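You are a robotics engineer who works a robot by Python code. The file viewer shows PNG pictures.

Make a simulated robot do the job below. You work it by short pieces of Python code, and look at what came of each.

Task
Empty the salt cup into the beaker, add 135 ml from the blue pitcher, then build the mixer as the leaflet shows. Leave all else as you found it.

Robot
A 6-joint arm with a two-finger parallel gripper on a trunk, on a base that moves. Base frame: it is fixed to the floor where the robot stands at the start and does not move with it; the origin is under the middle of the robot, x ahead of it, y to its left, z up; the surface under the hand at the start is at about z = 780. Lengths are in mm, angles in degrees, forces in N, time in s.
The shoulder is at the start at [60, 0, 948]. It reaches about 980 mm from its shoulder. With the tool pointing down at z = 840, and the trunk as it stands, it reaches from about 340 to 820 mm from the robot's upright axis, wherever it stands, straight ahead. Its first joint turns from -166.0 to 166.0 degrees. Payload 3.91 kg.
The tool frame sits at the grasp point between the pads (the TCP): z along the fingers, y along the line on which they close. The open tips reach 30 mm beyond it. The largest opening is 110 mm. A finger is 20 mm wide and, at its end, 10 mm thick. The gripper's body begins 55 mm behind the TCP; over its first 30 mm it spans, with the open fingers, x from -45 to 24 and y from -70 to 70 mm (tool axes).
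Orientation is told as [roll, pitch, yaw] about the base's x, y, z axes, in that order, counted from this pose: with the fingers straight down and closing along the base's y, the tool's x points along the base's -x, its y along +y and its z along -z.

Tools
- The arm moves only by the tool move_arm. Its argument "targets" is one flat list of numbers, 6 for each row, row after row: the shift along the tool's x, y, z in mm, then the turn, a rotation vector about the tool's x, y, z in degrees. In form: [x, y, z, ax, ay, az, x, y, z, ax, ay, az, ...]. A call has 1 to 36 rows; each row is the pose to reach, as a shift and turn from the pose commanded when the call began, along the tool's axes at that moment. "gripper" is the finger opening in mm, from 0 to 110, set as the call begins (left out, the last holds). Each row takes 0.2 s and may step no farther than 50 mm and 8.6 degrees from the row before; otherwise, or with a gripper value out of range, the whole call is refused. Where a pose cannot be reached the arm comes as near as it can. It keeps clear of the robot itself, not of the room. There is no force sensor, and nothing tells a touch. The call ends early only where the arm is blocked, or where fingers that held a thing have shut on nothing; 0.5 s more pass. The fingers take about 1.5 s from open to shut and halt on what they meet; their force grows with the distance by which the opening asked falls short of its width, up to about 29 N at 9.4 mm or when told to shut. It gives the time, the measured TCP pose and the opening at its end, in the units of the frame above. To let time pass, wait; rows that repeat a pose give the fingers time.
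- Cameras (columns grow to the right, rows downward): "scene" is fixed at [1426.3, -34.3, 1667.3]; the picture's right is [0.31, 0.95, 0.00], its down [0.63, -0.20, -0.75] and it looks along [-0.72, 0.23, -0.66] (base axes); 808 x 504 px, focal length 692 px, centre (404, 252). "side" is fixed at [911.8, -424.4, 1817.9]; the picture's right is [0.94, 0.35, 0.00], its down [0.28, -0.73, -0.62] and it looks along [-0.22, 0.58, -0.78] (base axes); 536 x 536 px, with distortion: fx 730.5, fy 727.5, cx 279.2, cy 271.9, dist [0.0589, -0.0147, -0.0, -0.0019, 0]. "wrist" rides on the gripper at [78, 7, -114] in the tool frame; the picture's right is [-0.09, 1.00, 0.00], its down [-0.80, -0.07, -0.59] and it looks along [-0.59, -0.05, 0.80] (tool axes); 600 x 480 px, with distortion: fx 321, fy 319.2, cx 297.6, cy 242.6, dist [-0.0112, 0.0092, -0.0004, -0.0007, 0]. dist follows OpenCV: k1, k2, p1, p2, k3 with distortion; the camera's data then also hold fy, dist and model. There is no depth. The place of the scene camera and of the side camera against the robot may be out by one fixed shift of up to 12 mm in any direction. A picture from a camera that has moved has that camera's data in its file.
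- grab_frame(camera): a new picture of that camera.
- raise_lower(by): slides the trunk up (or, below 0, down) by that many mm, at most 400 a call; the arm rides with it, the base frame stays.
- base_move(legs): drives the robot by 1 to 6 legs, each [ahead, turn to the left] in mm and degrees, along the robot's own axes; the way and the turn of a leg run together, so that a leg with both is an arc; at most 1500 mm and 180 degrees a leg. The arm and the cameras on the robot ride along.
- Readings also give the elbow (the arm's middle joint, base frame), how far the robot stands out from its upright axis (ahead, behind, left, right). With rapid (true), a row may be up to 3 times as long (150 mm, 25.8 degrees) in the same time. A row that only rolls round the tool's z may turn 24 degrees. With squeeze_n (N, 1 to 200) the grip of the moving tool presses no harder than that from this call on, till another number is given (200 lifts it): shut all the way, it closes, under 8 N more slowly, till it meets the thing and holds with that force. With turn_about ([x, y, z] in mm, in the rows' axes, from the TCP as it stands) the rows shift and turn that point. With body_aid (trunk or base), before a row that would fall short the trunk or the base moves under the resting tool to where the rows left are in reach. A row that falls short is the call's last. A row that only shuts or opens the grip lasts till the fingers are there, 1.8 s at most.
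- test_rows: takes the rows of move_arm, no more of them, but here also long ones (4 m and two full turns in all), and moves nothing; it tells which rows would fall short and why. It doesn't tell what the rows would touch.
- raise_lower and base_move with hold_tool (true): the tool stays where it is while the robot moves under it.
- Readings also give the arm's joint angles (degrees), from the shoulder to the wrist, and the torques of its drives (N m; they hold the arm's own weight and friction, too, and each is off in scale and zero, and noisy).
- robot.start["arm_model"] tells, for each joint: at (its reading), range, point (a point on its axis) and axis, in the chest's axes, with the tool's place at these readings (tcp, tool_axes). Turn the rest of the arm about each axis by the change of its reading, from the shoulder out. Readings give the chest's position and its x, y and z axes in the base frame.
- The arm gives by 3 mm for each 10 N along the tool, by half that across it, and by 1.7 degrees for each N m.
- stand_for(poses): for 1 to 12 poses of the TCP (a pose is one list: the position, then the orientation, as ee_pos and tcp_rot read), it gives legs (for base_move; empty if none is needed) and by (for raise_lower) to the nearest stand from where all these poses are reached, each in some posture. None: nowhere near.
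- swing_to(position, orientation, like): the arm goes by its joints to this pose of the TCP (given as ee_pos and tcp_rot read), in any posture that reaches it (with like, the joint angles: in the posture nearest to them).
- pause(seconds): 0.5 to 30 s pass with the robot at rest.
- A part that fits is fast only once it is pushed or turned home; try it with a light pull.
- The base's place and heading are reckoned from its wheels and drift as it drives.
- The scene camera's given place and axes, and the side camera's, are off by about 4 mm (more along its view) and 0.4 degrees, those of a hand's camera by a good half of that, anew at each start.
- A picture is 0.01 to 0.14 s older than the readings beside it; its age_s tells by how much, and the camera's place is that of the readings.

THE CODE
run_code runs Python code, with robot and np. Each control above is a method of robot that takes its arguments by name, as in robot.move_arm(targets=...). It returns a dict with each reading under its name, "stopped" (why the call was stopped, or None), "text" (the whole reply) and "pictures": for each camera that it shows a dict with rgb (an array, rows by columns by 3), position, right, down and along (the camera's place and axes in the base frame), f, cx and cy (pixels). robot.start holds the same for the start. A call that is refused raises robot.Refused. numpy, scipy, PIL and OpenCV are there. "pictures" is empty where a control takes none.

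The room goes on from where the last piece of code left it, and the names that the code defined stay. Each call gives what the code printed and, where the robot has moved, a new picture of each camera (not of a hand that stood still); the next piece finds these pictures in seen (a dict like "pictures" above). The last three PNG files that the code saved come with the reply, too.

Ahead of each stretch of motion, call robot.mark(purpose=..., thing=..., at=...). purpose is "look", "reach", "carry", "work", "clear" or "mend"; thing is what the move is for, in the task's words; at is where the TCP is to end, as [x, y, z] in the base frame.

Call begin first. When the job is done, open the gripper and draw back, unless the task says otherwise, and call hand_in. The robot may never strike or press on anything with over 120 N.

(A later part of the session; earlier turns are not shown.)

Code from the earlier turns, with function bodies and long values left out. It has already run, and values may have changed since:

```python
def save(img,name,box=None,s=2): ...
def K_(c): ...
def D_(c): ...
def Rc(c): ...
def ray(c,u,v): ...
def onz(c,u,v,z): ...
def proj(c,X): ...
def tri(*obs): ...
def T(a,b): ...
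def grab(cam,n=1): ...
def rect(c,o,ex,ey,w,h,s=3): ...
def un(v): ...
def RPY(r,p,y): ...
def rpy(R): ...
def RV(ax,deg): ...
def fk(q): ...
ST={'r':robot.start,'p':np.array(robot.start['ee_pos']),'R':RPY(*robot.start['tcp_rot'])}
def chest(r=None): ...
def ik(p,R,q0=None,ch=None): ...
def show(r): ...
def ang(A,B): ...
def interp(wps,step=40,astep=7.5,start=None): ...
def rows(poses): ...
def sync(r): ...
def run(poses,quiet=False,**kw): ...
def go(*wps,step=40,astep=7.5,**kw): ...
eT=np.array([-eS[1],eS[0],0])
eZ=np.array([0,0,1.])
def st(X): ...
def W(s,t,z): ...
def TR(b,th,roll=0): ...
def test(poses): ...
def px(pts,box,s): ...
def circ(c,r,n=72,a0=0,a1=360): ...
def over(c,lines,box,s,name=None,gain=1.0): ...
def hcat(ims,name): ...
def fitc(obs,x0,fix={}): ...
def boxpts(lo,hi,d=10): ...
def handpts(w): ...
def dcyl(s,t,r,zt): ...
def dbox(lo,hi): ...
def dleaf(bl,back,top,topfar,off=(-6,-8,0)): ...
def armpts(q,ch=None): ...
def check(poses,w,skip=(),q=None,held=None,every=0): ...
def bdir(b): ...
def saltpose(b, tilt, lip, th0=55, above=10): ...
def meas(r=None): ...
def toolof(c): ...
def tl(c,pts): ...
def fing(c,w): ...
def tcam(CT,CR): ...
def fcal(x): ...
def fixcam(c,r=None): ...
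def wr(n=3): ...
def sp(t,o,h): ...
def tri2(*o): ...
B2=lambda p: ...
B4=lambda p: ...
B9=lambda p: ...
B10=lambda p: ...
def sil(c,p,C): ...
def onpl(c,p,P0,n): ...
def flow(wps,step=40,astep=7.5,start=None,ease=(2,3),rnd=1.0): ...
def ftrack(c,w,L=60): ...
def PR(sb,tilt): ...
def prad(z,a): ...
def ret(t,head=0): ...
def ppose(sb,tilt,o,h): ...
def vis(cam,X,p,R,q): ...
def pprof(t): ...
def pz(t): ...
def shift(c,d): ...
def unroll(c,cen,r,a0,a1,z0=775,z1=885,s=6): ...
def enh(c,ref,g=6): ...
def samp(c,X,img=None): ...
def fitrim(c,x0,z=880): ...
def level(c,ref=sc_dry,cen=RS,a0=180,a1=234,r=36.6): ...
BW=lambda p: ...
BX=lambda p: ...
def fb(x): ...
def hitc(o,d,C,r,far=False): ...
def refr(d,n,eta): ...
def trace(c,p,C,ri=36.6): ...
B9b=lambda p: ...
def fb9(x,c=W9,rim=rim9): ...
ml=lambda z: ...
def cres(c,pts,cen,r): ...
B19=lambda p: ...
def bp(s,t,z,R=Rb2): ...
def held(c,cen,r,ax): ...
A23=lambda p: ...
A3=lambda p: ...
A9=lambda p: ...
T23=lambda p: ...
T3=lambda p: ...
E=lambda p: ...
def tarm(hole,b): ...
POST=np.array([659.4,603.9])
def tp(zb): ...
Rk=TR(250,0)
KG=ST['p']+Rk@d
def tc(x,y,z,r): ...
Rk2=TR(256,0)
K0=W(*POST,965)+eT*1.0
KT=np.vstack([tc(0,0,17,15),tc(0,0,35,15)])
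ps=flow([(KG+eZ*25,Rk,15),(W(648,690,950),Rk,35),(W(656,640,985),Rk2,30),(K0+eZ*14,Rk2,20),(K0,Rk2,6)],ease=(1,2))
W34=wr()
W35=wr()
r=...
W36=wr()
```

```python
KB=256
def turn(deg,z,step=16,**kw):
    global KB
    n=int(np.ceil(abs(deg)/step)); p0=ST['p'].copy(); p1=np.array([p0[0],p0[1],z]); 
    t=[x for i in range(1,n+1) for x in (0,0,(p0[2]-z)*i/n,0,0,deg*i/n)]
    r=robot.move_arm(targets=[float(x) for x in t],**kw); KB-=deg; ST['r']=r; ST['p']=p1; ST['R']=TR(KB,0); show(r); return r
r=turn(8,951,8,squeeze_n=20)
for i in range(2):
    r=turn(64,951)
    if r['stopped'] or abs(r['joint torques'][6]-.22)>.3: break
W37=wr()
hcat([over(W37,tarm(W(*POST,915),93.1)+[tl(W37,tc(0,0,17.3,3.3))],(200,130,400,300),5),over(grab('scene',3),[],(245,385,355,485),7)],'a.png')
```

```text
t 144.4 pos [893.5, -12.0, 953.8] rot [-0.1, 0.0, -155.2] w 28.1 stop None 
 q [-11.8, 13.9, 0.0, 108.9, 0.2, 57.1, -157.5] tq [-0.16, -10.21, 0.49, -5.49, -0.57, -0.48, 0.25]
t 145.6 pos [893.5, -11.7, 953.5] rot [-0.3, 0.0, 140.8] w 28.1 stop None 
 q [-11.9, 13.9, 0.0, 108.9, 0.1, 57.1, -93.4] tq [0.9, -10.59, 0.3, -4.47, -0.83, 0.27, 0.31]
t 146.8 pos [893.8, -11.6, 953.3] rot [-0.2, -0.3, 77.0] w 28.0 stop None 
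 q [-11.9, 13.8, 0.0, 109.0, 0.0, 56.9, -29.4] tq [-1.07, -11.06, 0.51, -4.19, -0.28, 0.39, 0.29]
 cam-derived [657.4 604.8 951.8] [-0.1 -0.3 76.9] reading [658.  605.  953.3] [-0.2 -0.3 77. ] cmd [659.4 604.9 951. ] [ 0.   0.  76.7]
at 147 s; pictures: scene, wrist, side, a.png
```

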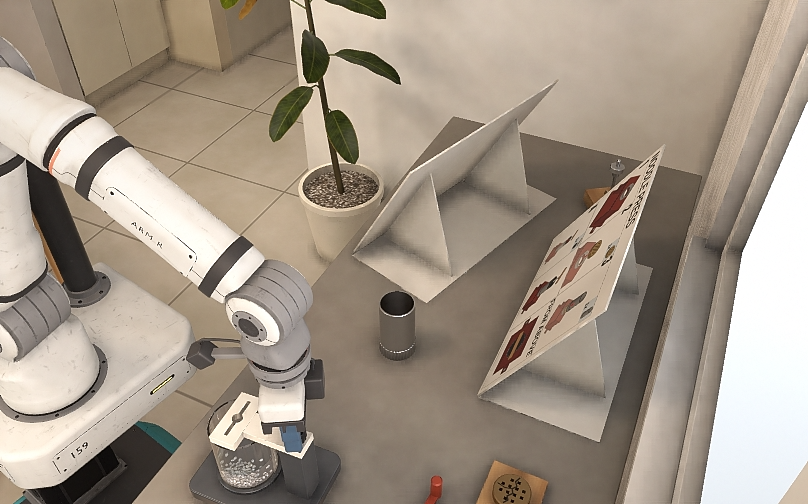

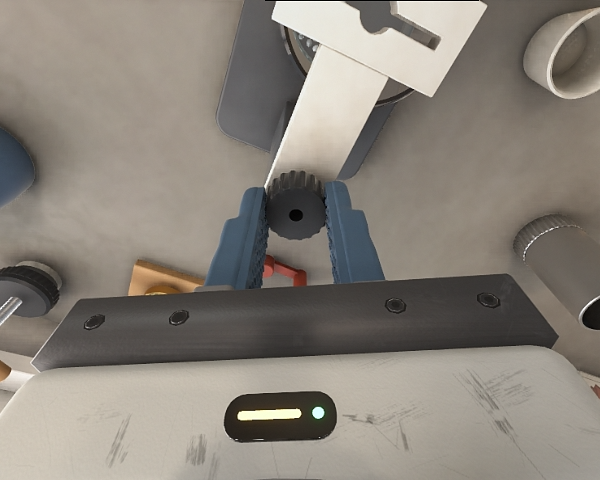

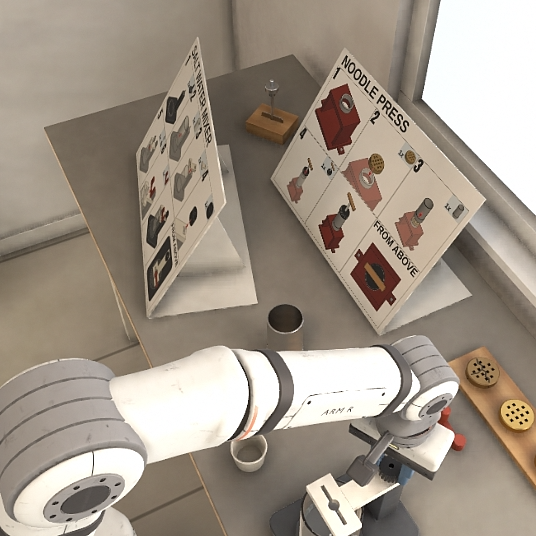

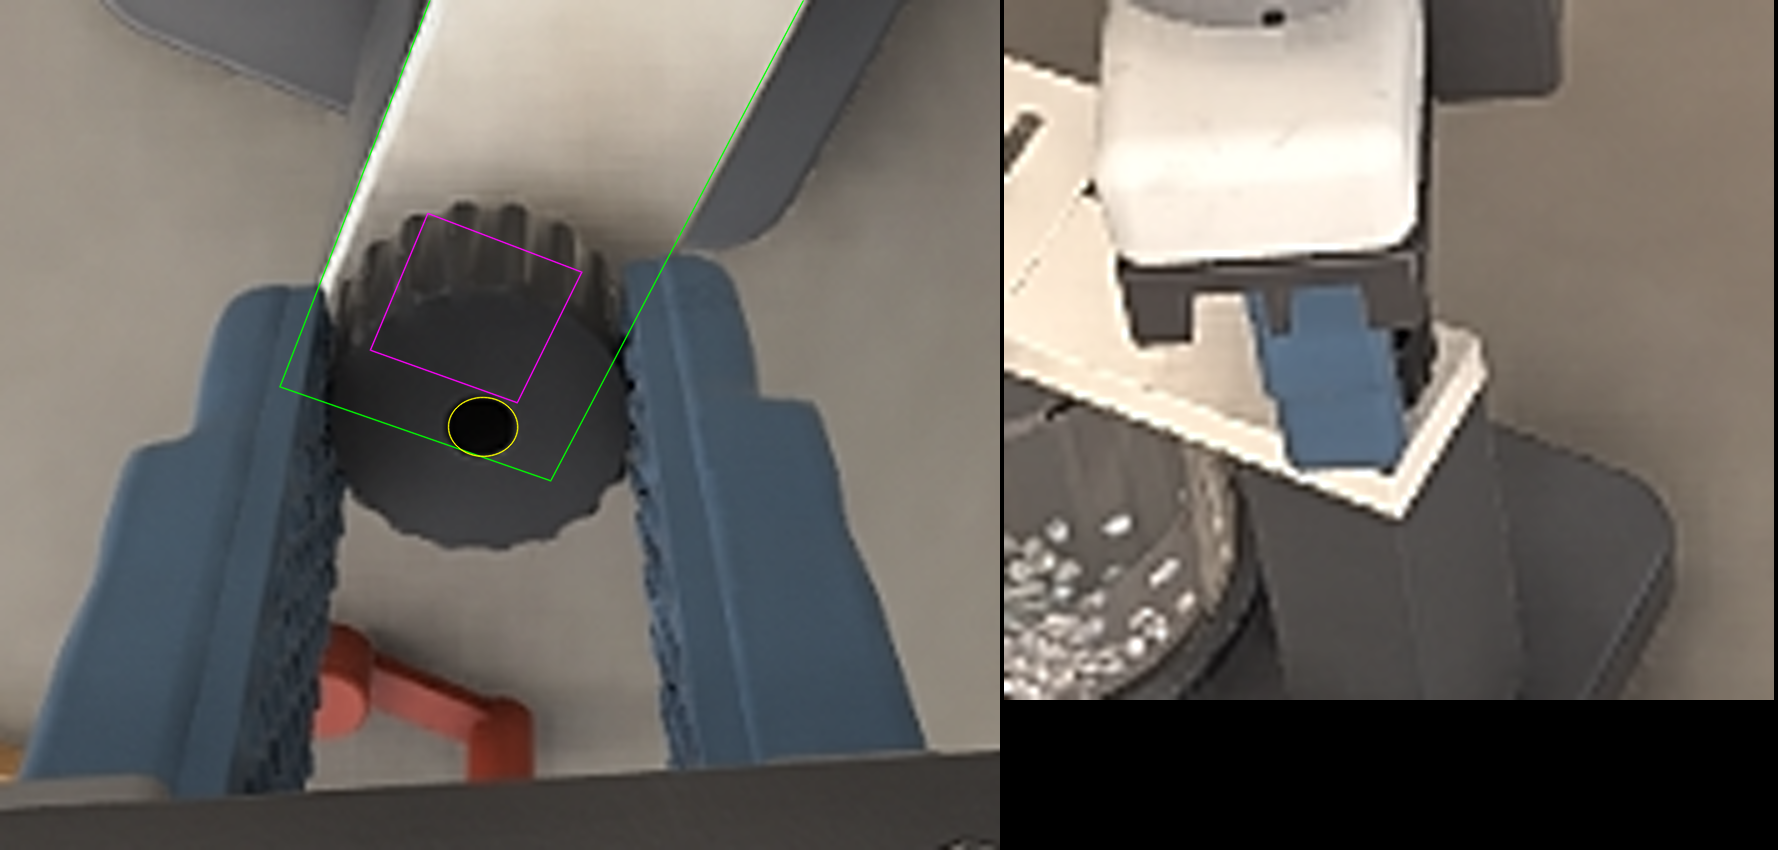

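```python
for dg,z in ((100,950.6),(96,950.2)):
    r=turn(dg,z,20)
    if r['stopped'] or abs(r['joint torques'][6]-.22)>.3: break
W38=wr()
hcat([over(W38,tarm(W(*POST,915),93.1)+[tl(W38,tc(0,0,17.3,3.3))],(200,130,400,300),5),over(grab('scene',3),[],(245,385,355,485),7)],'a.png')
```

```text
t 148.2 pos [894.3, -14.0, 953.2] rot [0.2, -0.1, -23.0] w 27.9 stop None 
 q [-11.9, 13.9, 0.0, 109.0, 0.0, 56.9, 70.6] tq [-0.26, -10.63, 0.63, -4.12, -0.26, 0.46, 0.26]
t 149.8 pos [894.2, -14.2, 952.9] rot [-0.2, 0.0, -119.1] w 27.8 stop None 
 q [-11.7, 14.1, 0.0, 108.8, 0.3, 57.2, 166.2] tq [0.57, -11.49, 0.49, -5.69, -0.49, -0.28, 0.28]
 cam-derived [659.1 602.3 951.2] [  -0.2   -0.  -119.1] reading [660.1 603.4 952.9] [  -0.2    0.  -119.1] cmd [659.4 604.9 950.2] [   0.     0.  -119.3]
at 150 s; pictures: scene, wrist, side, a.png
```

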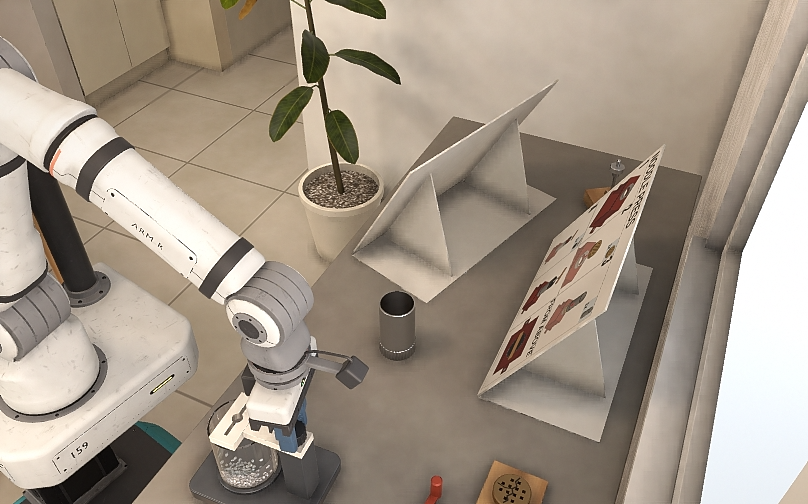

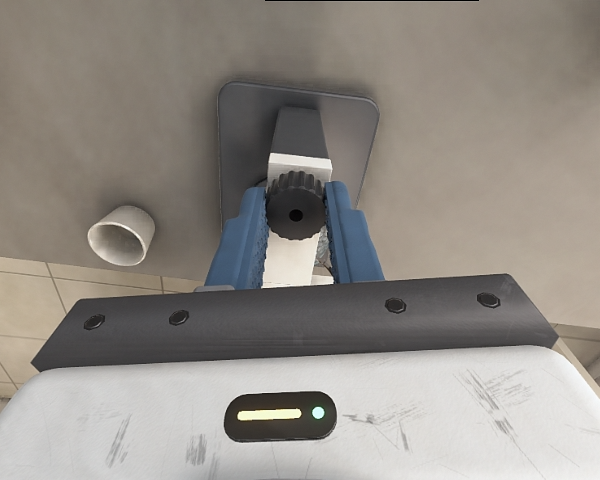

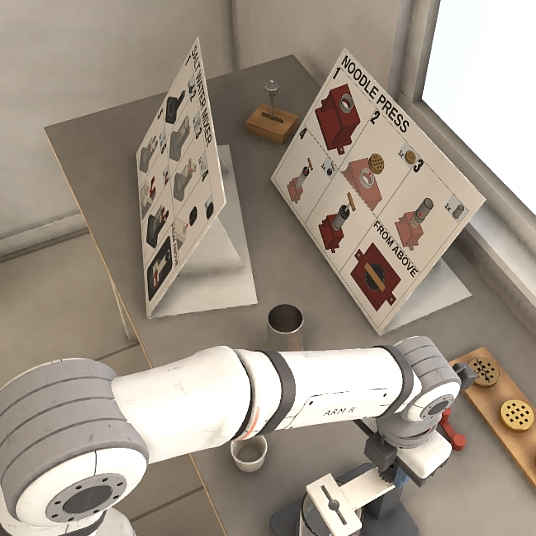

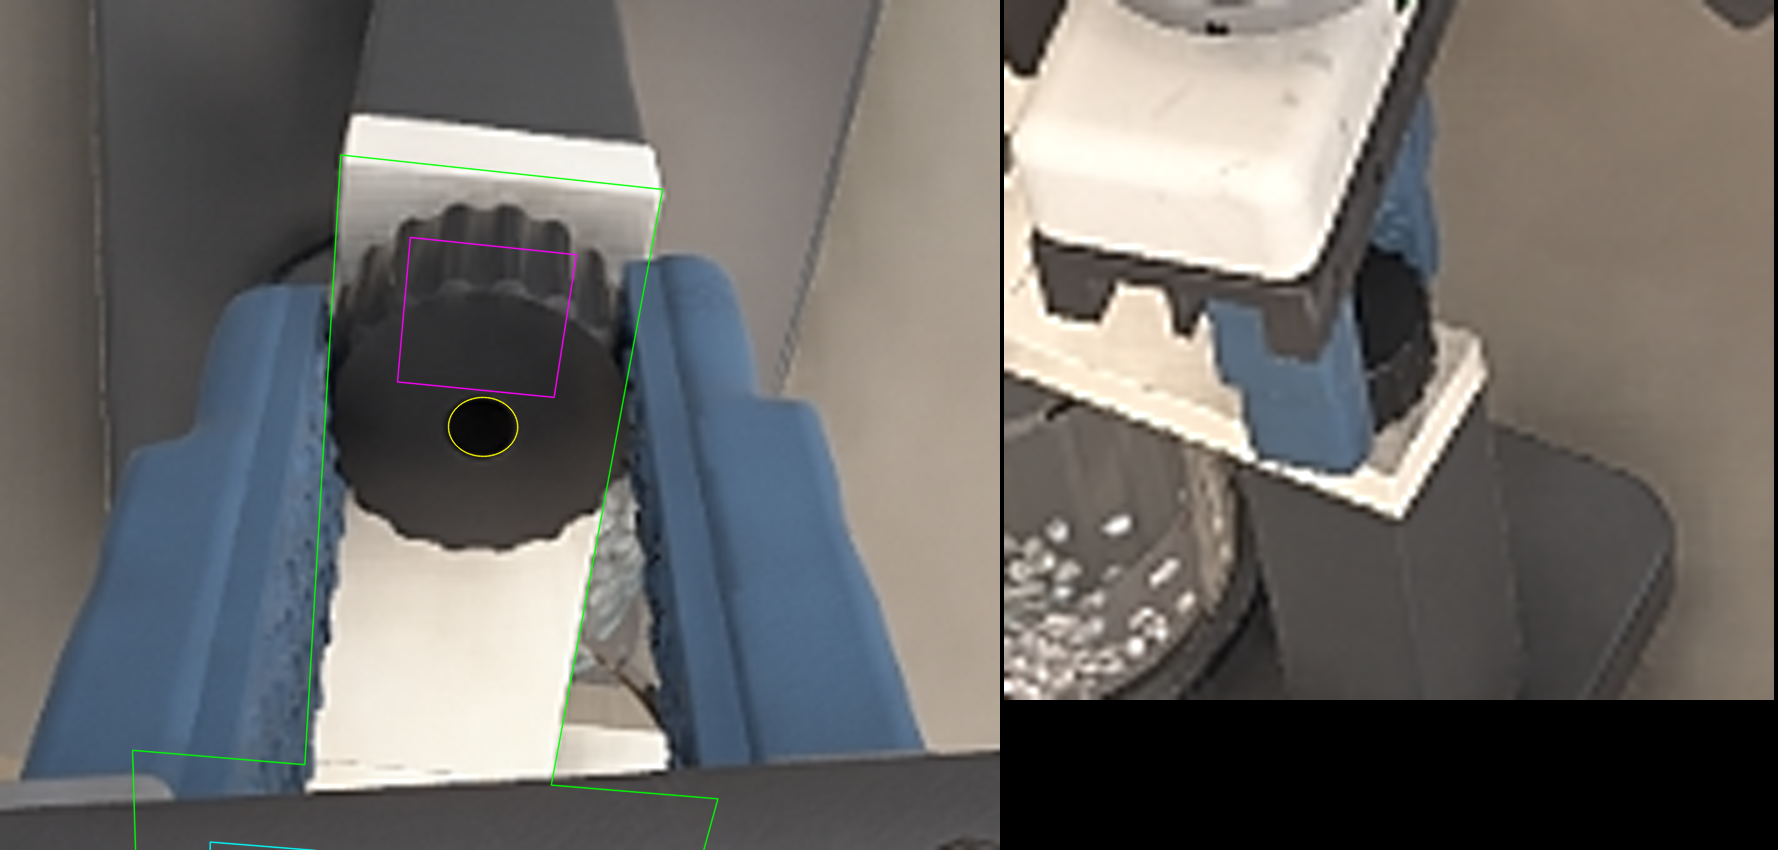

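```python
def rewind(z,deg=332):
    p=ST['p'].copy(); p[2]=z
    run([(p,ST['R'])],gripper=42,quiet=True)
    turn(-deg,z,23.8)
    run([(p,ST['R'])],gripper=0)
r=run([(ST['p']+eZ*1.6-eT*.5,ST['R'])],quiet=True)
rewind(951.8)
W39=wr()
for dg,z in ((112,951),(110,950.5),(110,950.0)):
    r=turn(dg,z,22.5)
    if r['stopped'] or abs(r['joint torques'][6]-.22)>.25: break
W40=wr()
hcat([over(c,[],(240,140,360,260),4) for c in (W36,W39,W38,W40)],'a.png'); save(grab('scene',3),'b.png',(185,385,355,504),6)
```

```text
t 154.2 pos [894.3, -13.3, 950.9] rot [-0.1, -0.1, -147.2] w 42.1 stop None 
 q [-11.8, 14.0, 0.0, 109.1, 0.1, 57.0, -165.5] tq [-1.1, -14.15, 0.48, -7.2, -0.11, -0.09, 0.31]
t 155.6 pos [893.9, -13.7, 951.1] rot [-0.1, -0.1, -147.1] w 29.1 stop None 
 q [-11.8, 14.0, 0.0, 109.0, 0.2, 57.0, -165.6] tq [-0.46, -13.87, 0.65, -5.97, -0.34, 0.45, 0.19]
 cam-derived [657.9 602.3 950.1] [  -0.1   -0.1 -147.2] reading [659.6 603.5 951.1] [  -0.1   -0.1 -147.1] cmd [659.4 604.4 951.8] [   0.     0.  -147.3]
t 157.0 pos [894.0, -13.3, 950.8] rot [-0.2, -0.1, 101.0] w 29.1 stop None 
 q [-11.9, 13.9, 0.0, 109.2, 0.1, 56.6, -53.6] tq [-0.03, -12.02, 0.48, -4.93, -0.59, 1.21, 0.28]
t 158.5 pos [896.0, -12.6, 951.0] rot [0.1, -0.1, -9.4] w 29.1 stop None 
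 q [-11.9, 14.0, 0.0, 109.1, -0.1, 56.8, 56.9] tq [-0.59, -13.95, 0.75, -5.61, -0.26, 0.64, 0.25]
t 159.9 pos [895.7, -12.7, 950.7] rot [0.0, 0.0, -119.2] w 29.1 stop None 
 q [-11.9, 14.1, 0.0, 109.1, 0.0, 56.9, 166.7] tq [-1.08, -12.17, 0.53, -5.07, -0.58, 0.59, 0.34]
 cam-derived [658.7 603.5 950. ] [   0.1    0.1 -119.3] reading [660.2 605.5 950.7] [   0.     0.  -119.2] cmd [659.4 604.4 950. ] [   0.     0.  -119.3]
at 160 s; pictures: scene, wrist, side, a.png, b.png
```

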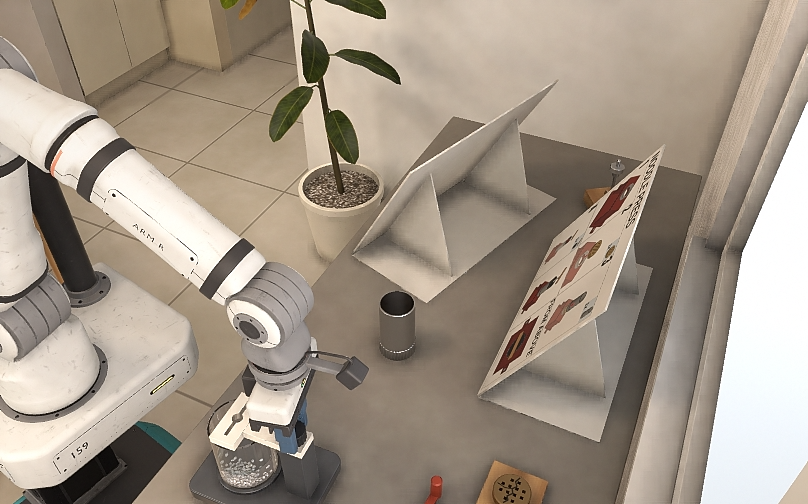

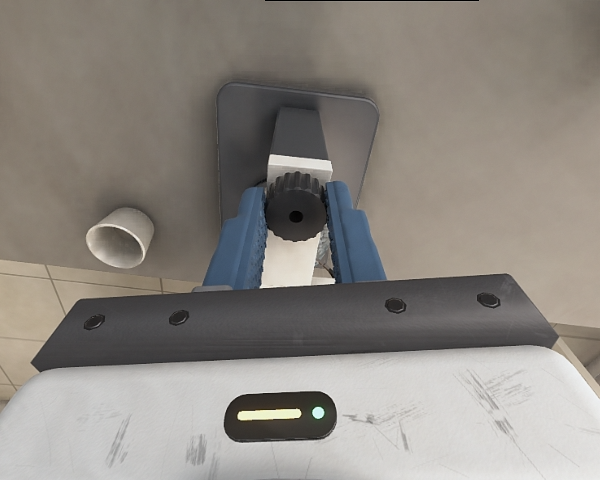

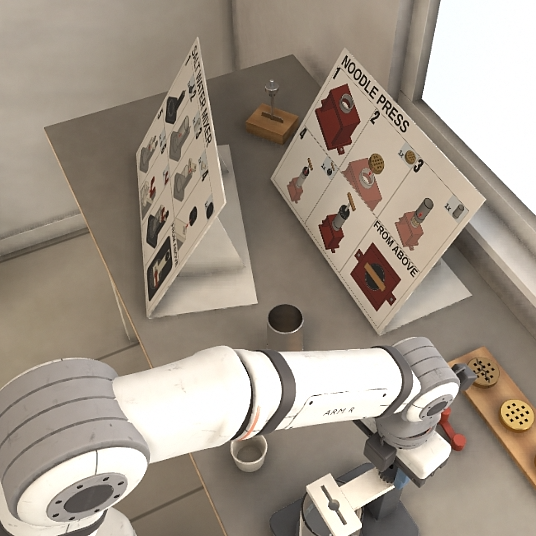

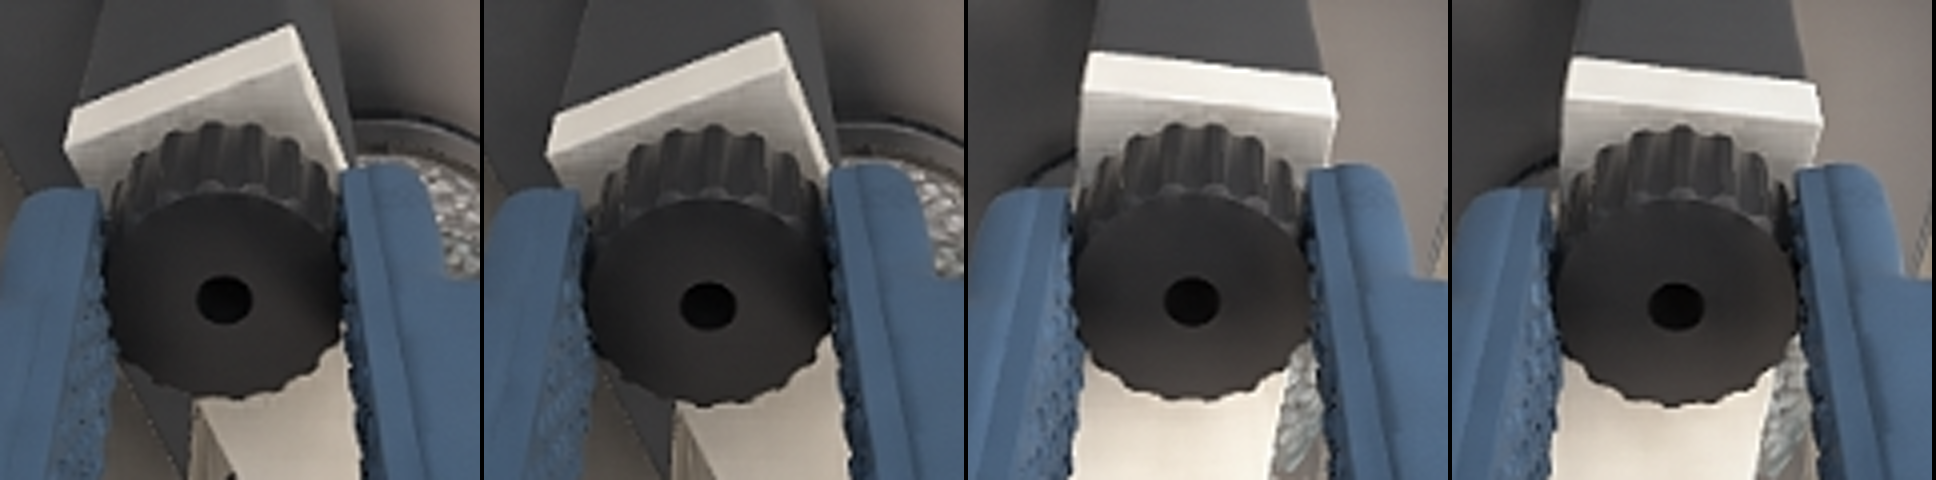

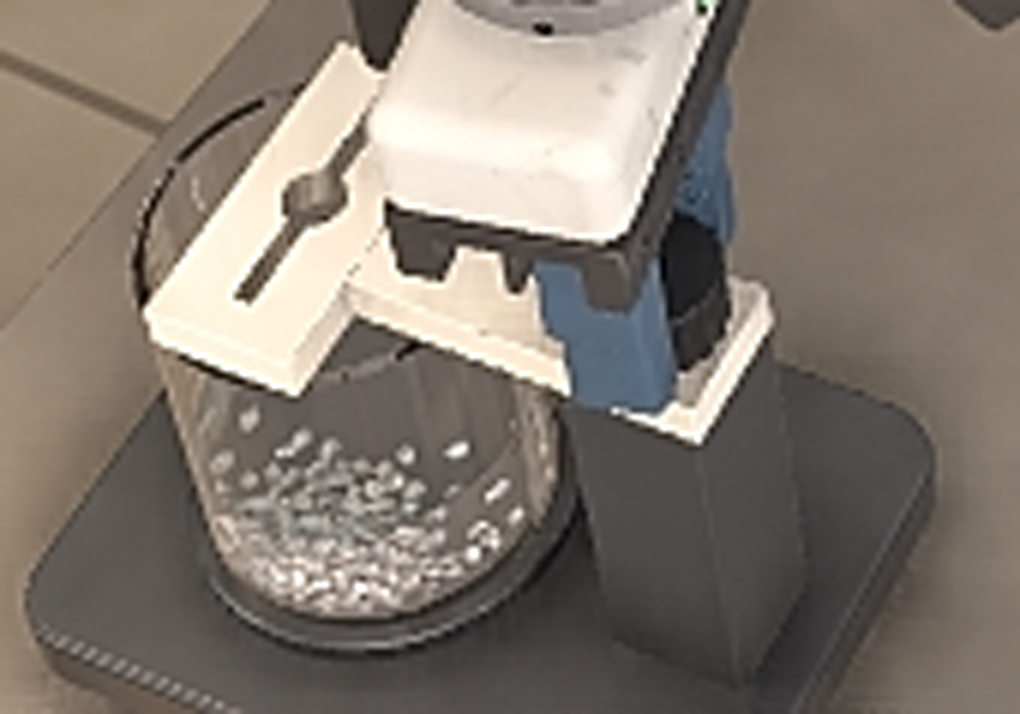

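```python
rewind(951.2)
W41=wr(1)
for i in range(4):
    r=turn(83,950.4-.3*i,21)
    if r['stopped'] or abs(r['joint torques'][6]-.22)>.22: break
W42=wr()
hcat([over(c,[],(240,140,360,260),4) for c in (W39,W41,W40,W42)],'a.png'); save(grab('scene',3),'b.png',(185,385,355,504),6)
```

```text
t 163.9 pos [894.1, -14.0, 952.3] rot [-0.1, -0.1, -147.2] w 42.1 stop None 
 q [-11.8, 14.0, 0.0, 109.1, 0.0, 57.0, -165.4] tq [-1.68, -13.8, 0.47, -7.13, -0.13, 0.03, 0.28]
t 164.9 pos [893.5, -14.3, 950.8] rot [-0.1, -0.1, -147.1] w 28.0 stop None 
 q [-11.9, 14.0, 0.0, 109.1, 0.1, 57.0, -165.4] tq [-1.11, -13.07, 0.53, -6.79, -0.59, 0.7, 0.28]
 cam-derived [658.3 601.5 950.7] [   0.    -0.1 -147.2] reading [659.7 602.8 950.8] [  -0.1   -0.1 -147.1] cmd [659.4 604.4 951.2] [   0.     0.  -147.3]
t 166.1 pos [893.8, -14.0, 951.6] rot [0.1, -0.2, 129.9] w 27.7 stop None 
 q [-11.8, 14.1, 0.0, 109.0, 0.4, 56.9, -82.8] tq [1.48, -11.93, 0.78, -5.89, -1.38, 0.74, 0.3]
t 167.4 pos [895.0, -12.7, 950.1] rot [0.0, -0.3, 46.6] w 27.2 stop None 
 q [-11.9, 14.0, 0.0, 109.2, 0.0, 56.5, 0.8] tq [-0.61, -12.2, 0.05, -5.03, -0.61, 1.27, 0.26]
t 168.6 pos [895.1, -13.1, 949.9] rot [0.2, 0.1, -36.4] w 27.2 stop None 
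 q [-11.8, 14.0, 0.0, 109.2, 0.0, 56.5, 83.6] tq [-1.09, -12.6, 0.61, -5.55, -0.48, 0.54, 0.28]
t 169.8 pos [894.6, -13.2, 949.6] rot [0.1, 0.2, -119.3] w 27.4 stop None 
 q [-11.8, 14.0, 0.0, 109.3, 0.0, 56.5, 166.7] tq [0.63, -12.17, 0.55, -5.76, -0.7, 0.29, 0.32]
 cam-derived [658.8 602.9 949. ] [   0.1    0.2 -119.3] reading [659.7 604.4 949.6] [   0.1    0.2 -119.3] cmd [659.4 604.4 949.5] [   0.     0.  -119.3]
at 170 s; pictures: scene, wrist, side, a.png, b.png
```

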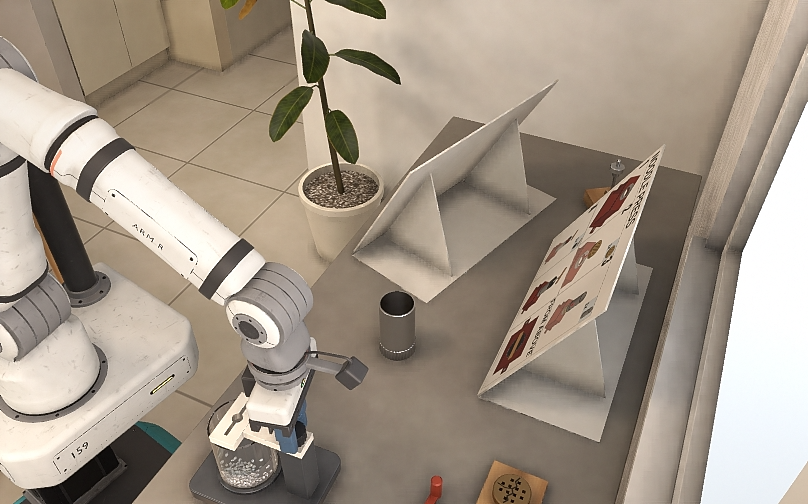

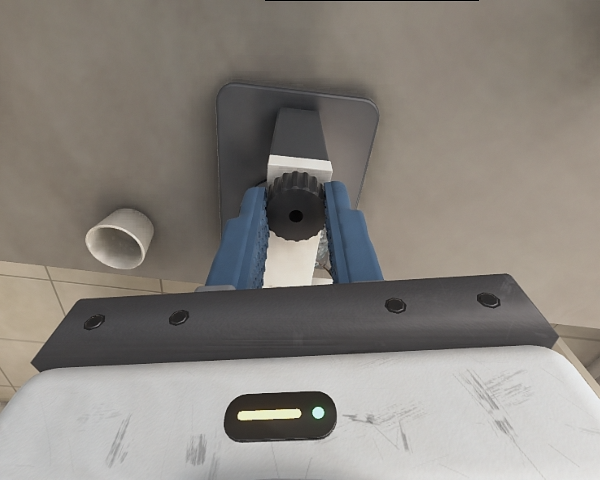

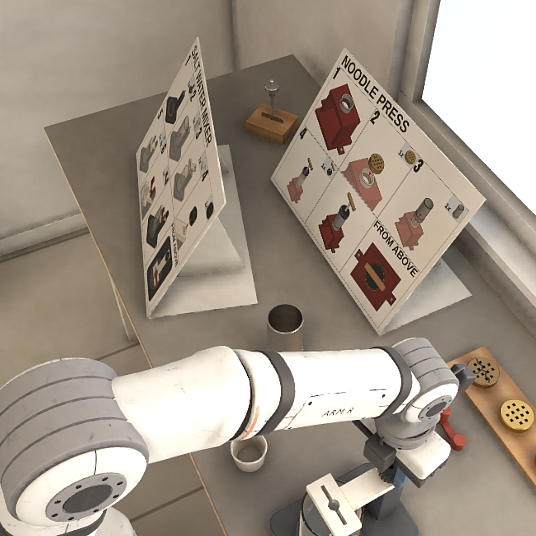

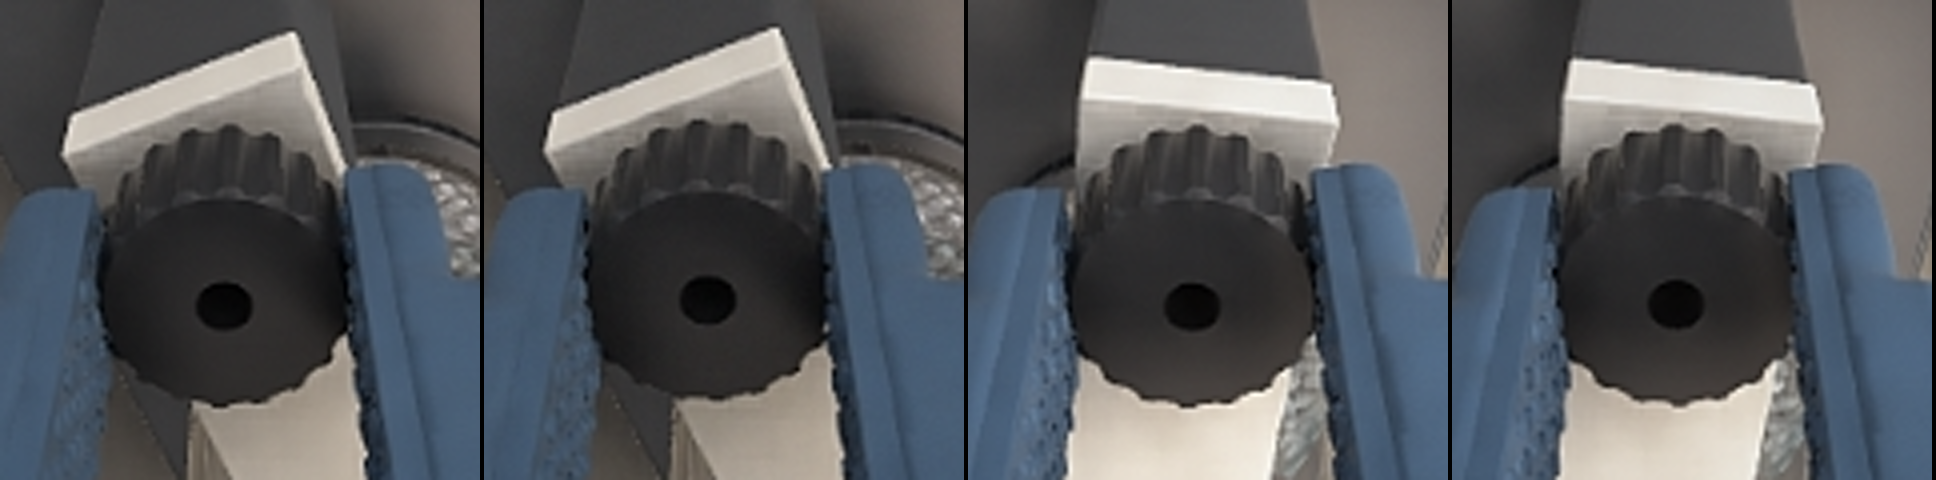

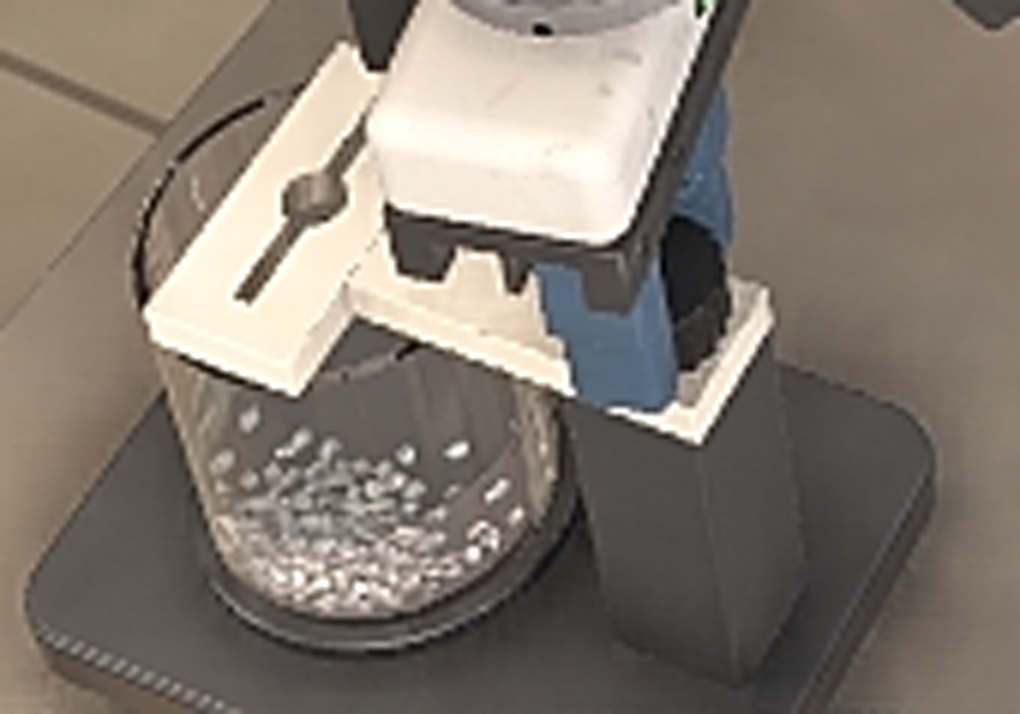

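```python
rewind(950.4)
W43=wr(1)
for i in range(8):
    r=turn(41.5,949.6-.1*i,14)
    if r['stopped'] or abs(r['joint torques'][6]-.22)>.2: break
W44=wr(); print(KB)
hcat([over(c,[],(240,140,360,260),4) for c in (W41,W43,W42,W44)],'a.png'); save(grab('scene',3),'b.png',(185,385,355,504),6)
```

```text
t 174.3 pos [893.9, -13.8, 949.8] rot [-0.1, 0.1, -147.2] w 42.3 stop None 
 q [-11.7, 14.0, 0.0, 109.2, 0.1, 56.6, -165.6] tq [-1.35, -13.32, 0.46, -7.54, -0.22, -0.14, 0.27]
t 175.2 pos [893.9, -13.9, 949.7] rot [-0.2, 0.1, -147.1] w 29.1 stop None 
 q [-11.8, 14.0, 0.0, 109.2, 0.2, 56.6, -165.7] tq [-0.04, -13.67, 0.84, -6.64, -0.91, 0.42, 0.25]
 cam-derived [658.5 602.7 949.3] [  -0.1    0.  -147.1] reading [659.7 603.4 949.7] [  -0.2    0.1 -147.1] cmd [659.4 604.4 950.4] [   0.     0.  -147.3]
t 176.2 pos [893.9, -13.7, 949.6] rot [-0.1, 0.0, 171.3] w 29.1 stop None 
 q [-11.8, 14.1, 0.0, 109.1, 0.1, 56.7, -124.1] tq [-0.17, -12.14, 0.64, -6.86, -0.79, -0.09, 0.29]
t 177.2 pos [893.9, -13.5, 949.5] rot [-0.1, 0.0, 129.7] w 29.1 stop None 
 q [-11.9, 14.0, 0.0, 109.2, 0.0, 56.5, -82.3] tq [-0.67, -12.24, 0.33, -5.9, -0.44, 0.56, 0.24]
t 178.2 pos [894.1, -13.4, 949.4] rot [-0.2, 0.1, 88.2] w 29.1 stop None 
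 q [-11.9, 14.1, 0.0, 109.2, -0.1, 56.6, -40.7] tq [-0.82, -13.21, 0.3, -5.1, -0.61, 0.25, 0.25]
t 179.3 pos [894.2, -13.4, 949.3] rot [-0.3, -0.1, 46.9] w 29.1 stop None 
 q [-12.0, 14.2, 0.0, 109.1, -0.2, 56.7, 0.8] tq [-1.04, -12.58, 0.74, -7.51, -0.09, 0.11, 0.27]
t 180.2 pos [894.3, -13.5, 949.2] rot [-0.2, -0.1, 5.1] w 29.1 stop None 
 q [-11.9, 14.3, 0.0, 109.0, -0.2, 56.8, 42.5] tq [-1.37, -12.94, 0.65, -6.28, -0.12, -0.3, 0.32]
t 181.2 pos [894.7, -13.8, 948.1] rot [-0.2, 0.0, -36.2] w 29.1 stop None 
 q [-11.9, 14.3, 0.0, 109.0, -0.1, 56.9, 83.7] tq [-1.65, -13.39, 0.62, -7.08, -0.14, -0.09, 0.31]
t 182.4 pos [894.6, -13.9, 948.0] rot [-0.3, 0.0, -78.0] w 29.1 stop None 
 q [-11.8, 14.3, 0.0, 109.0, 0.1, 56.9, 125.3] tq [-1.63, -13.95, 0.58, -7.63, -0.17, 0.04, 0.28]
t 183.3 pos [894.5, -14.0, 947.9] rot [-0.2, 0.0, -119.3] w 29.1 stop None 
 q [-11.8, 14.2, 0.0, 109.1, 0.2, 56.7, 166.5] tq [0.19, -13.77, 0.88, -6.56, -0.79, 0.2, 0.27]
 cam-derived [656.6 602.6 948.6] [  -0.2    0.1 -119.3] reading [660.2 603.7 947.9] [  -0.2    0.  -119.3] cmd [659.4 604.4 948.9] [   0.     0.  -119.3]
-76.0
at 183 s; pictures: scene, wrist, side, a.png, b.png
```

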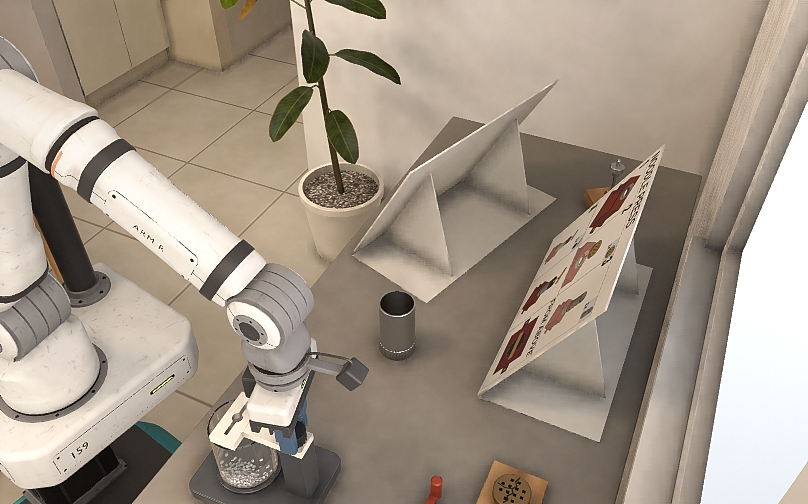

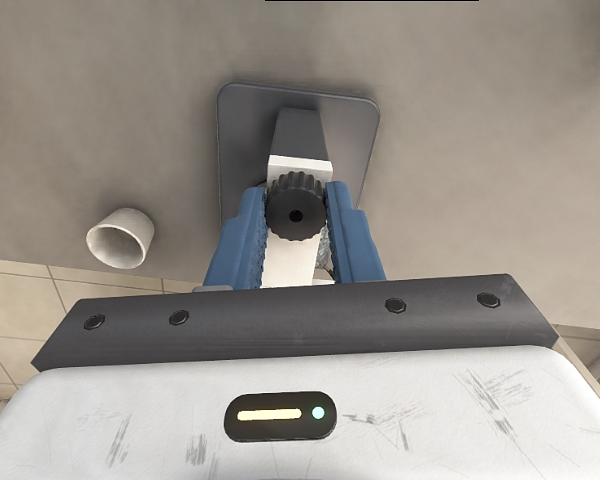

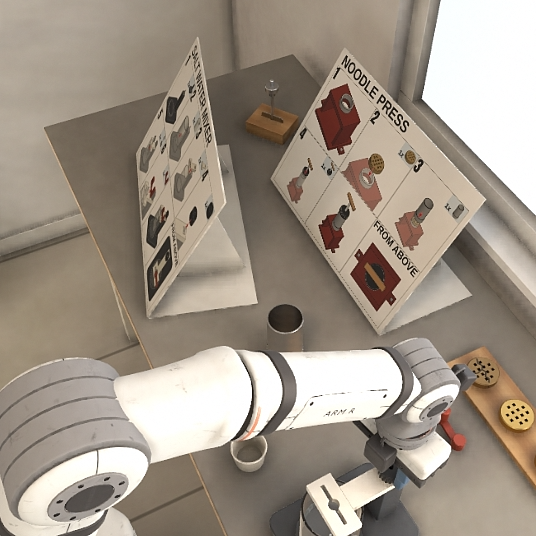

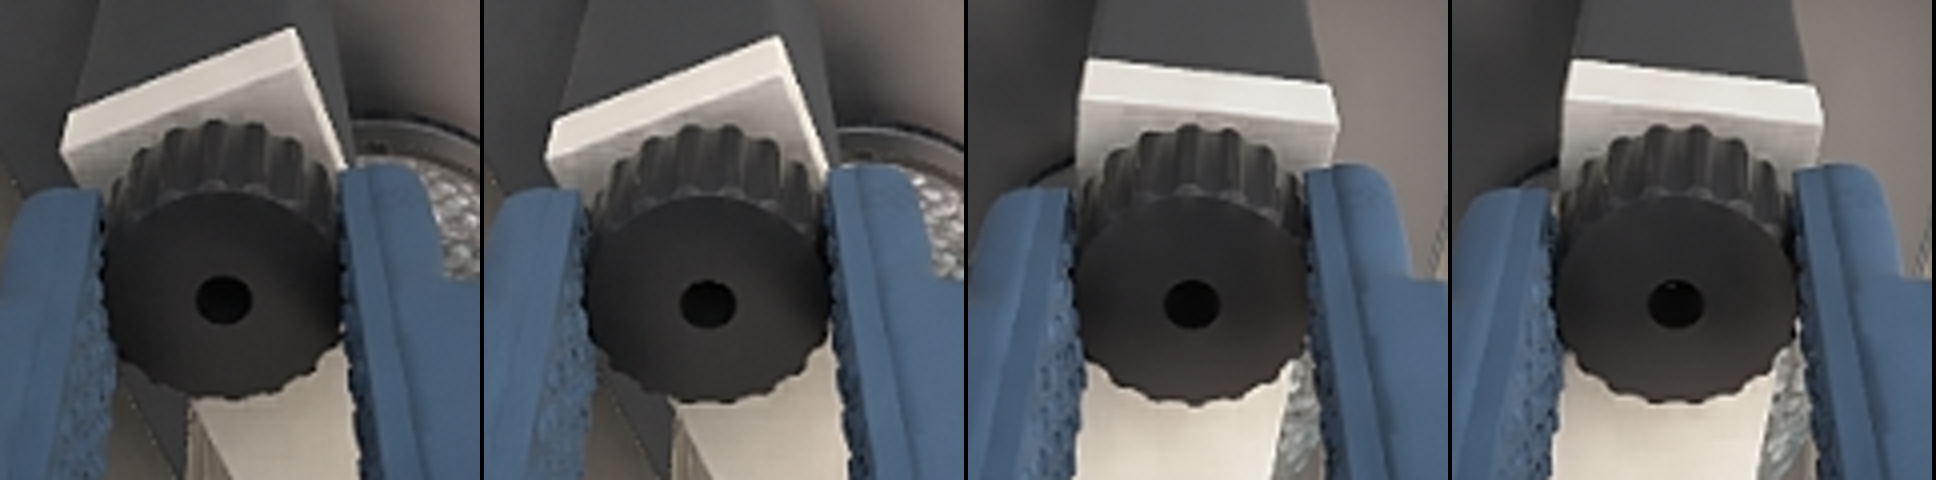

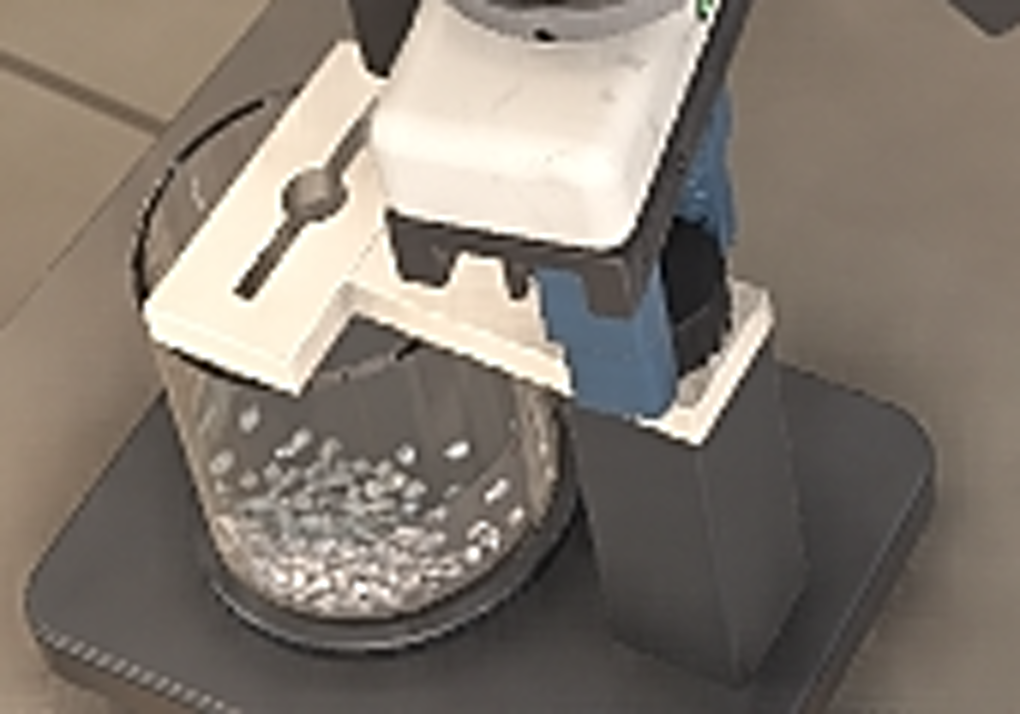

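```python
rewind(949.6,238)
W45=wr(1)
for i in range(8):
    r=turn(29.7,949.1-.08*i,15)
    if r['stopped'] or abs(r['joint torques'][6]-.22)>.2: break
W46=wr(); print(KB)
hcat([over(c,[],(240,140,360,260),5) for c in (W45,W46)],'a.png'); save(grab('scene',3),'b.png',(185,385,355,504),6)
```

```text
t 186.7 pos [895.5, -12.7, 949.5] rot [-0.1, 0.1, 119.0] w 41.9 stop None 
 q [-11.9, 14.2, 0.0, 109.0, -0.2, 56.7, -71.3] tq [-1.59, -13.98, 0.29, -6.9, -0.23, 0.03, 0.29]
t 187.6 pos [894.0, -12.5, 949.0] rot [0.0, 0.1, 119.0] w 28.9 stop None 
 q [-12.0, 14.2, 0.0, 109.1, -0.2, 56.7, -71.3] tq [-1.36, -12.82, 0.78, -7.17, -0.22, 0.02, 0.25]
 cam-derived [657.4 602.8 948.8] [  0.1   0.1 118.8] reading [658.8 604.5 949. ] [  0.    0.1 119. ] cmd [659.4 604.4 949.6] [  0.    0.  118.7]
t 188.4 pos [894.0, -12.5, 949.0] rot [0.0, 0.2, 88.8] w 28.9 stop None 
 q [-11.9, 14.2, 0.0, 109.1, -0.1, 56.7, -41.3] tq [0.78, -13.51, 0.79, -6.94, -0.73, 0.3, 0.21]
t 189.2 pos [894.1, -12.5, 948.9] rot [0.1, 0.1, 59.2] w 28.9 stop None 
 q [-11.9, 14.3, 0.0, 109.0, 0.0, 56.8, -11.7] tq [-0.13, -13.94, 0.43, -7.4, -0.59, -0.31, 0.32]
t 190.0 pos [894.1, -12.5, 948.8] rot [0.1, 0.1, 29.4] w 28.9 stop None 
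 q [-11.8, 14.3, 0.0, 109.0, 0.1, 56.8, 17.9] tq [0.14, -13.18, 0.63, -7.24, -0.61, -0.18, 0.23]
t 190.8 pos [894.1, -12.5, 948.7] rot [0.0, 0.3, 0.1] w 28.9 stop None 
 q [-11.8, 14.4, 0.0, 109.0, 0.2, 56.8, 47.2] tq [0.19, -12.98, 0.26, -6.6, -0.21, -0.49, 0.51]
 cam-derived [659.  604.1 947.5] [0.1 0.3 0.1] reading [658.9 604.5 948.7] [0.  0.3 0.1] cmd [659.4 604.4 948.9] [ 0.   0.  -0.1]
43.2
at 191 s; pictures: scene, wrist, side, a.png, b.png
```

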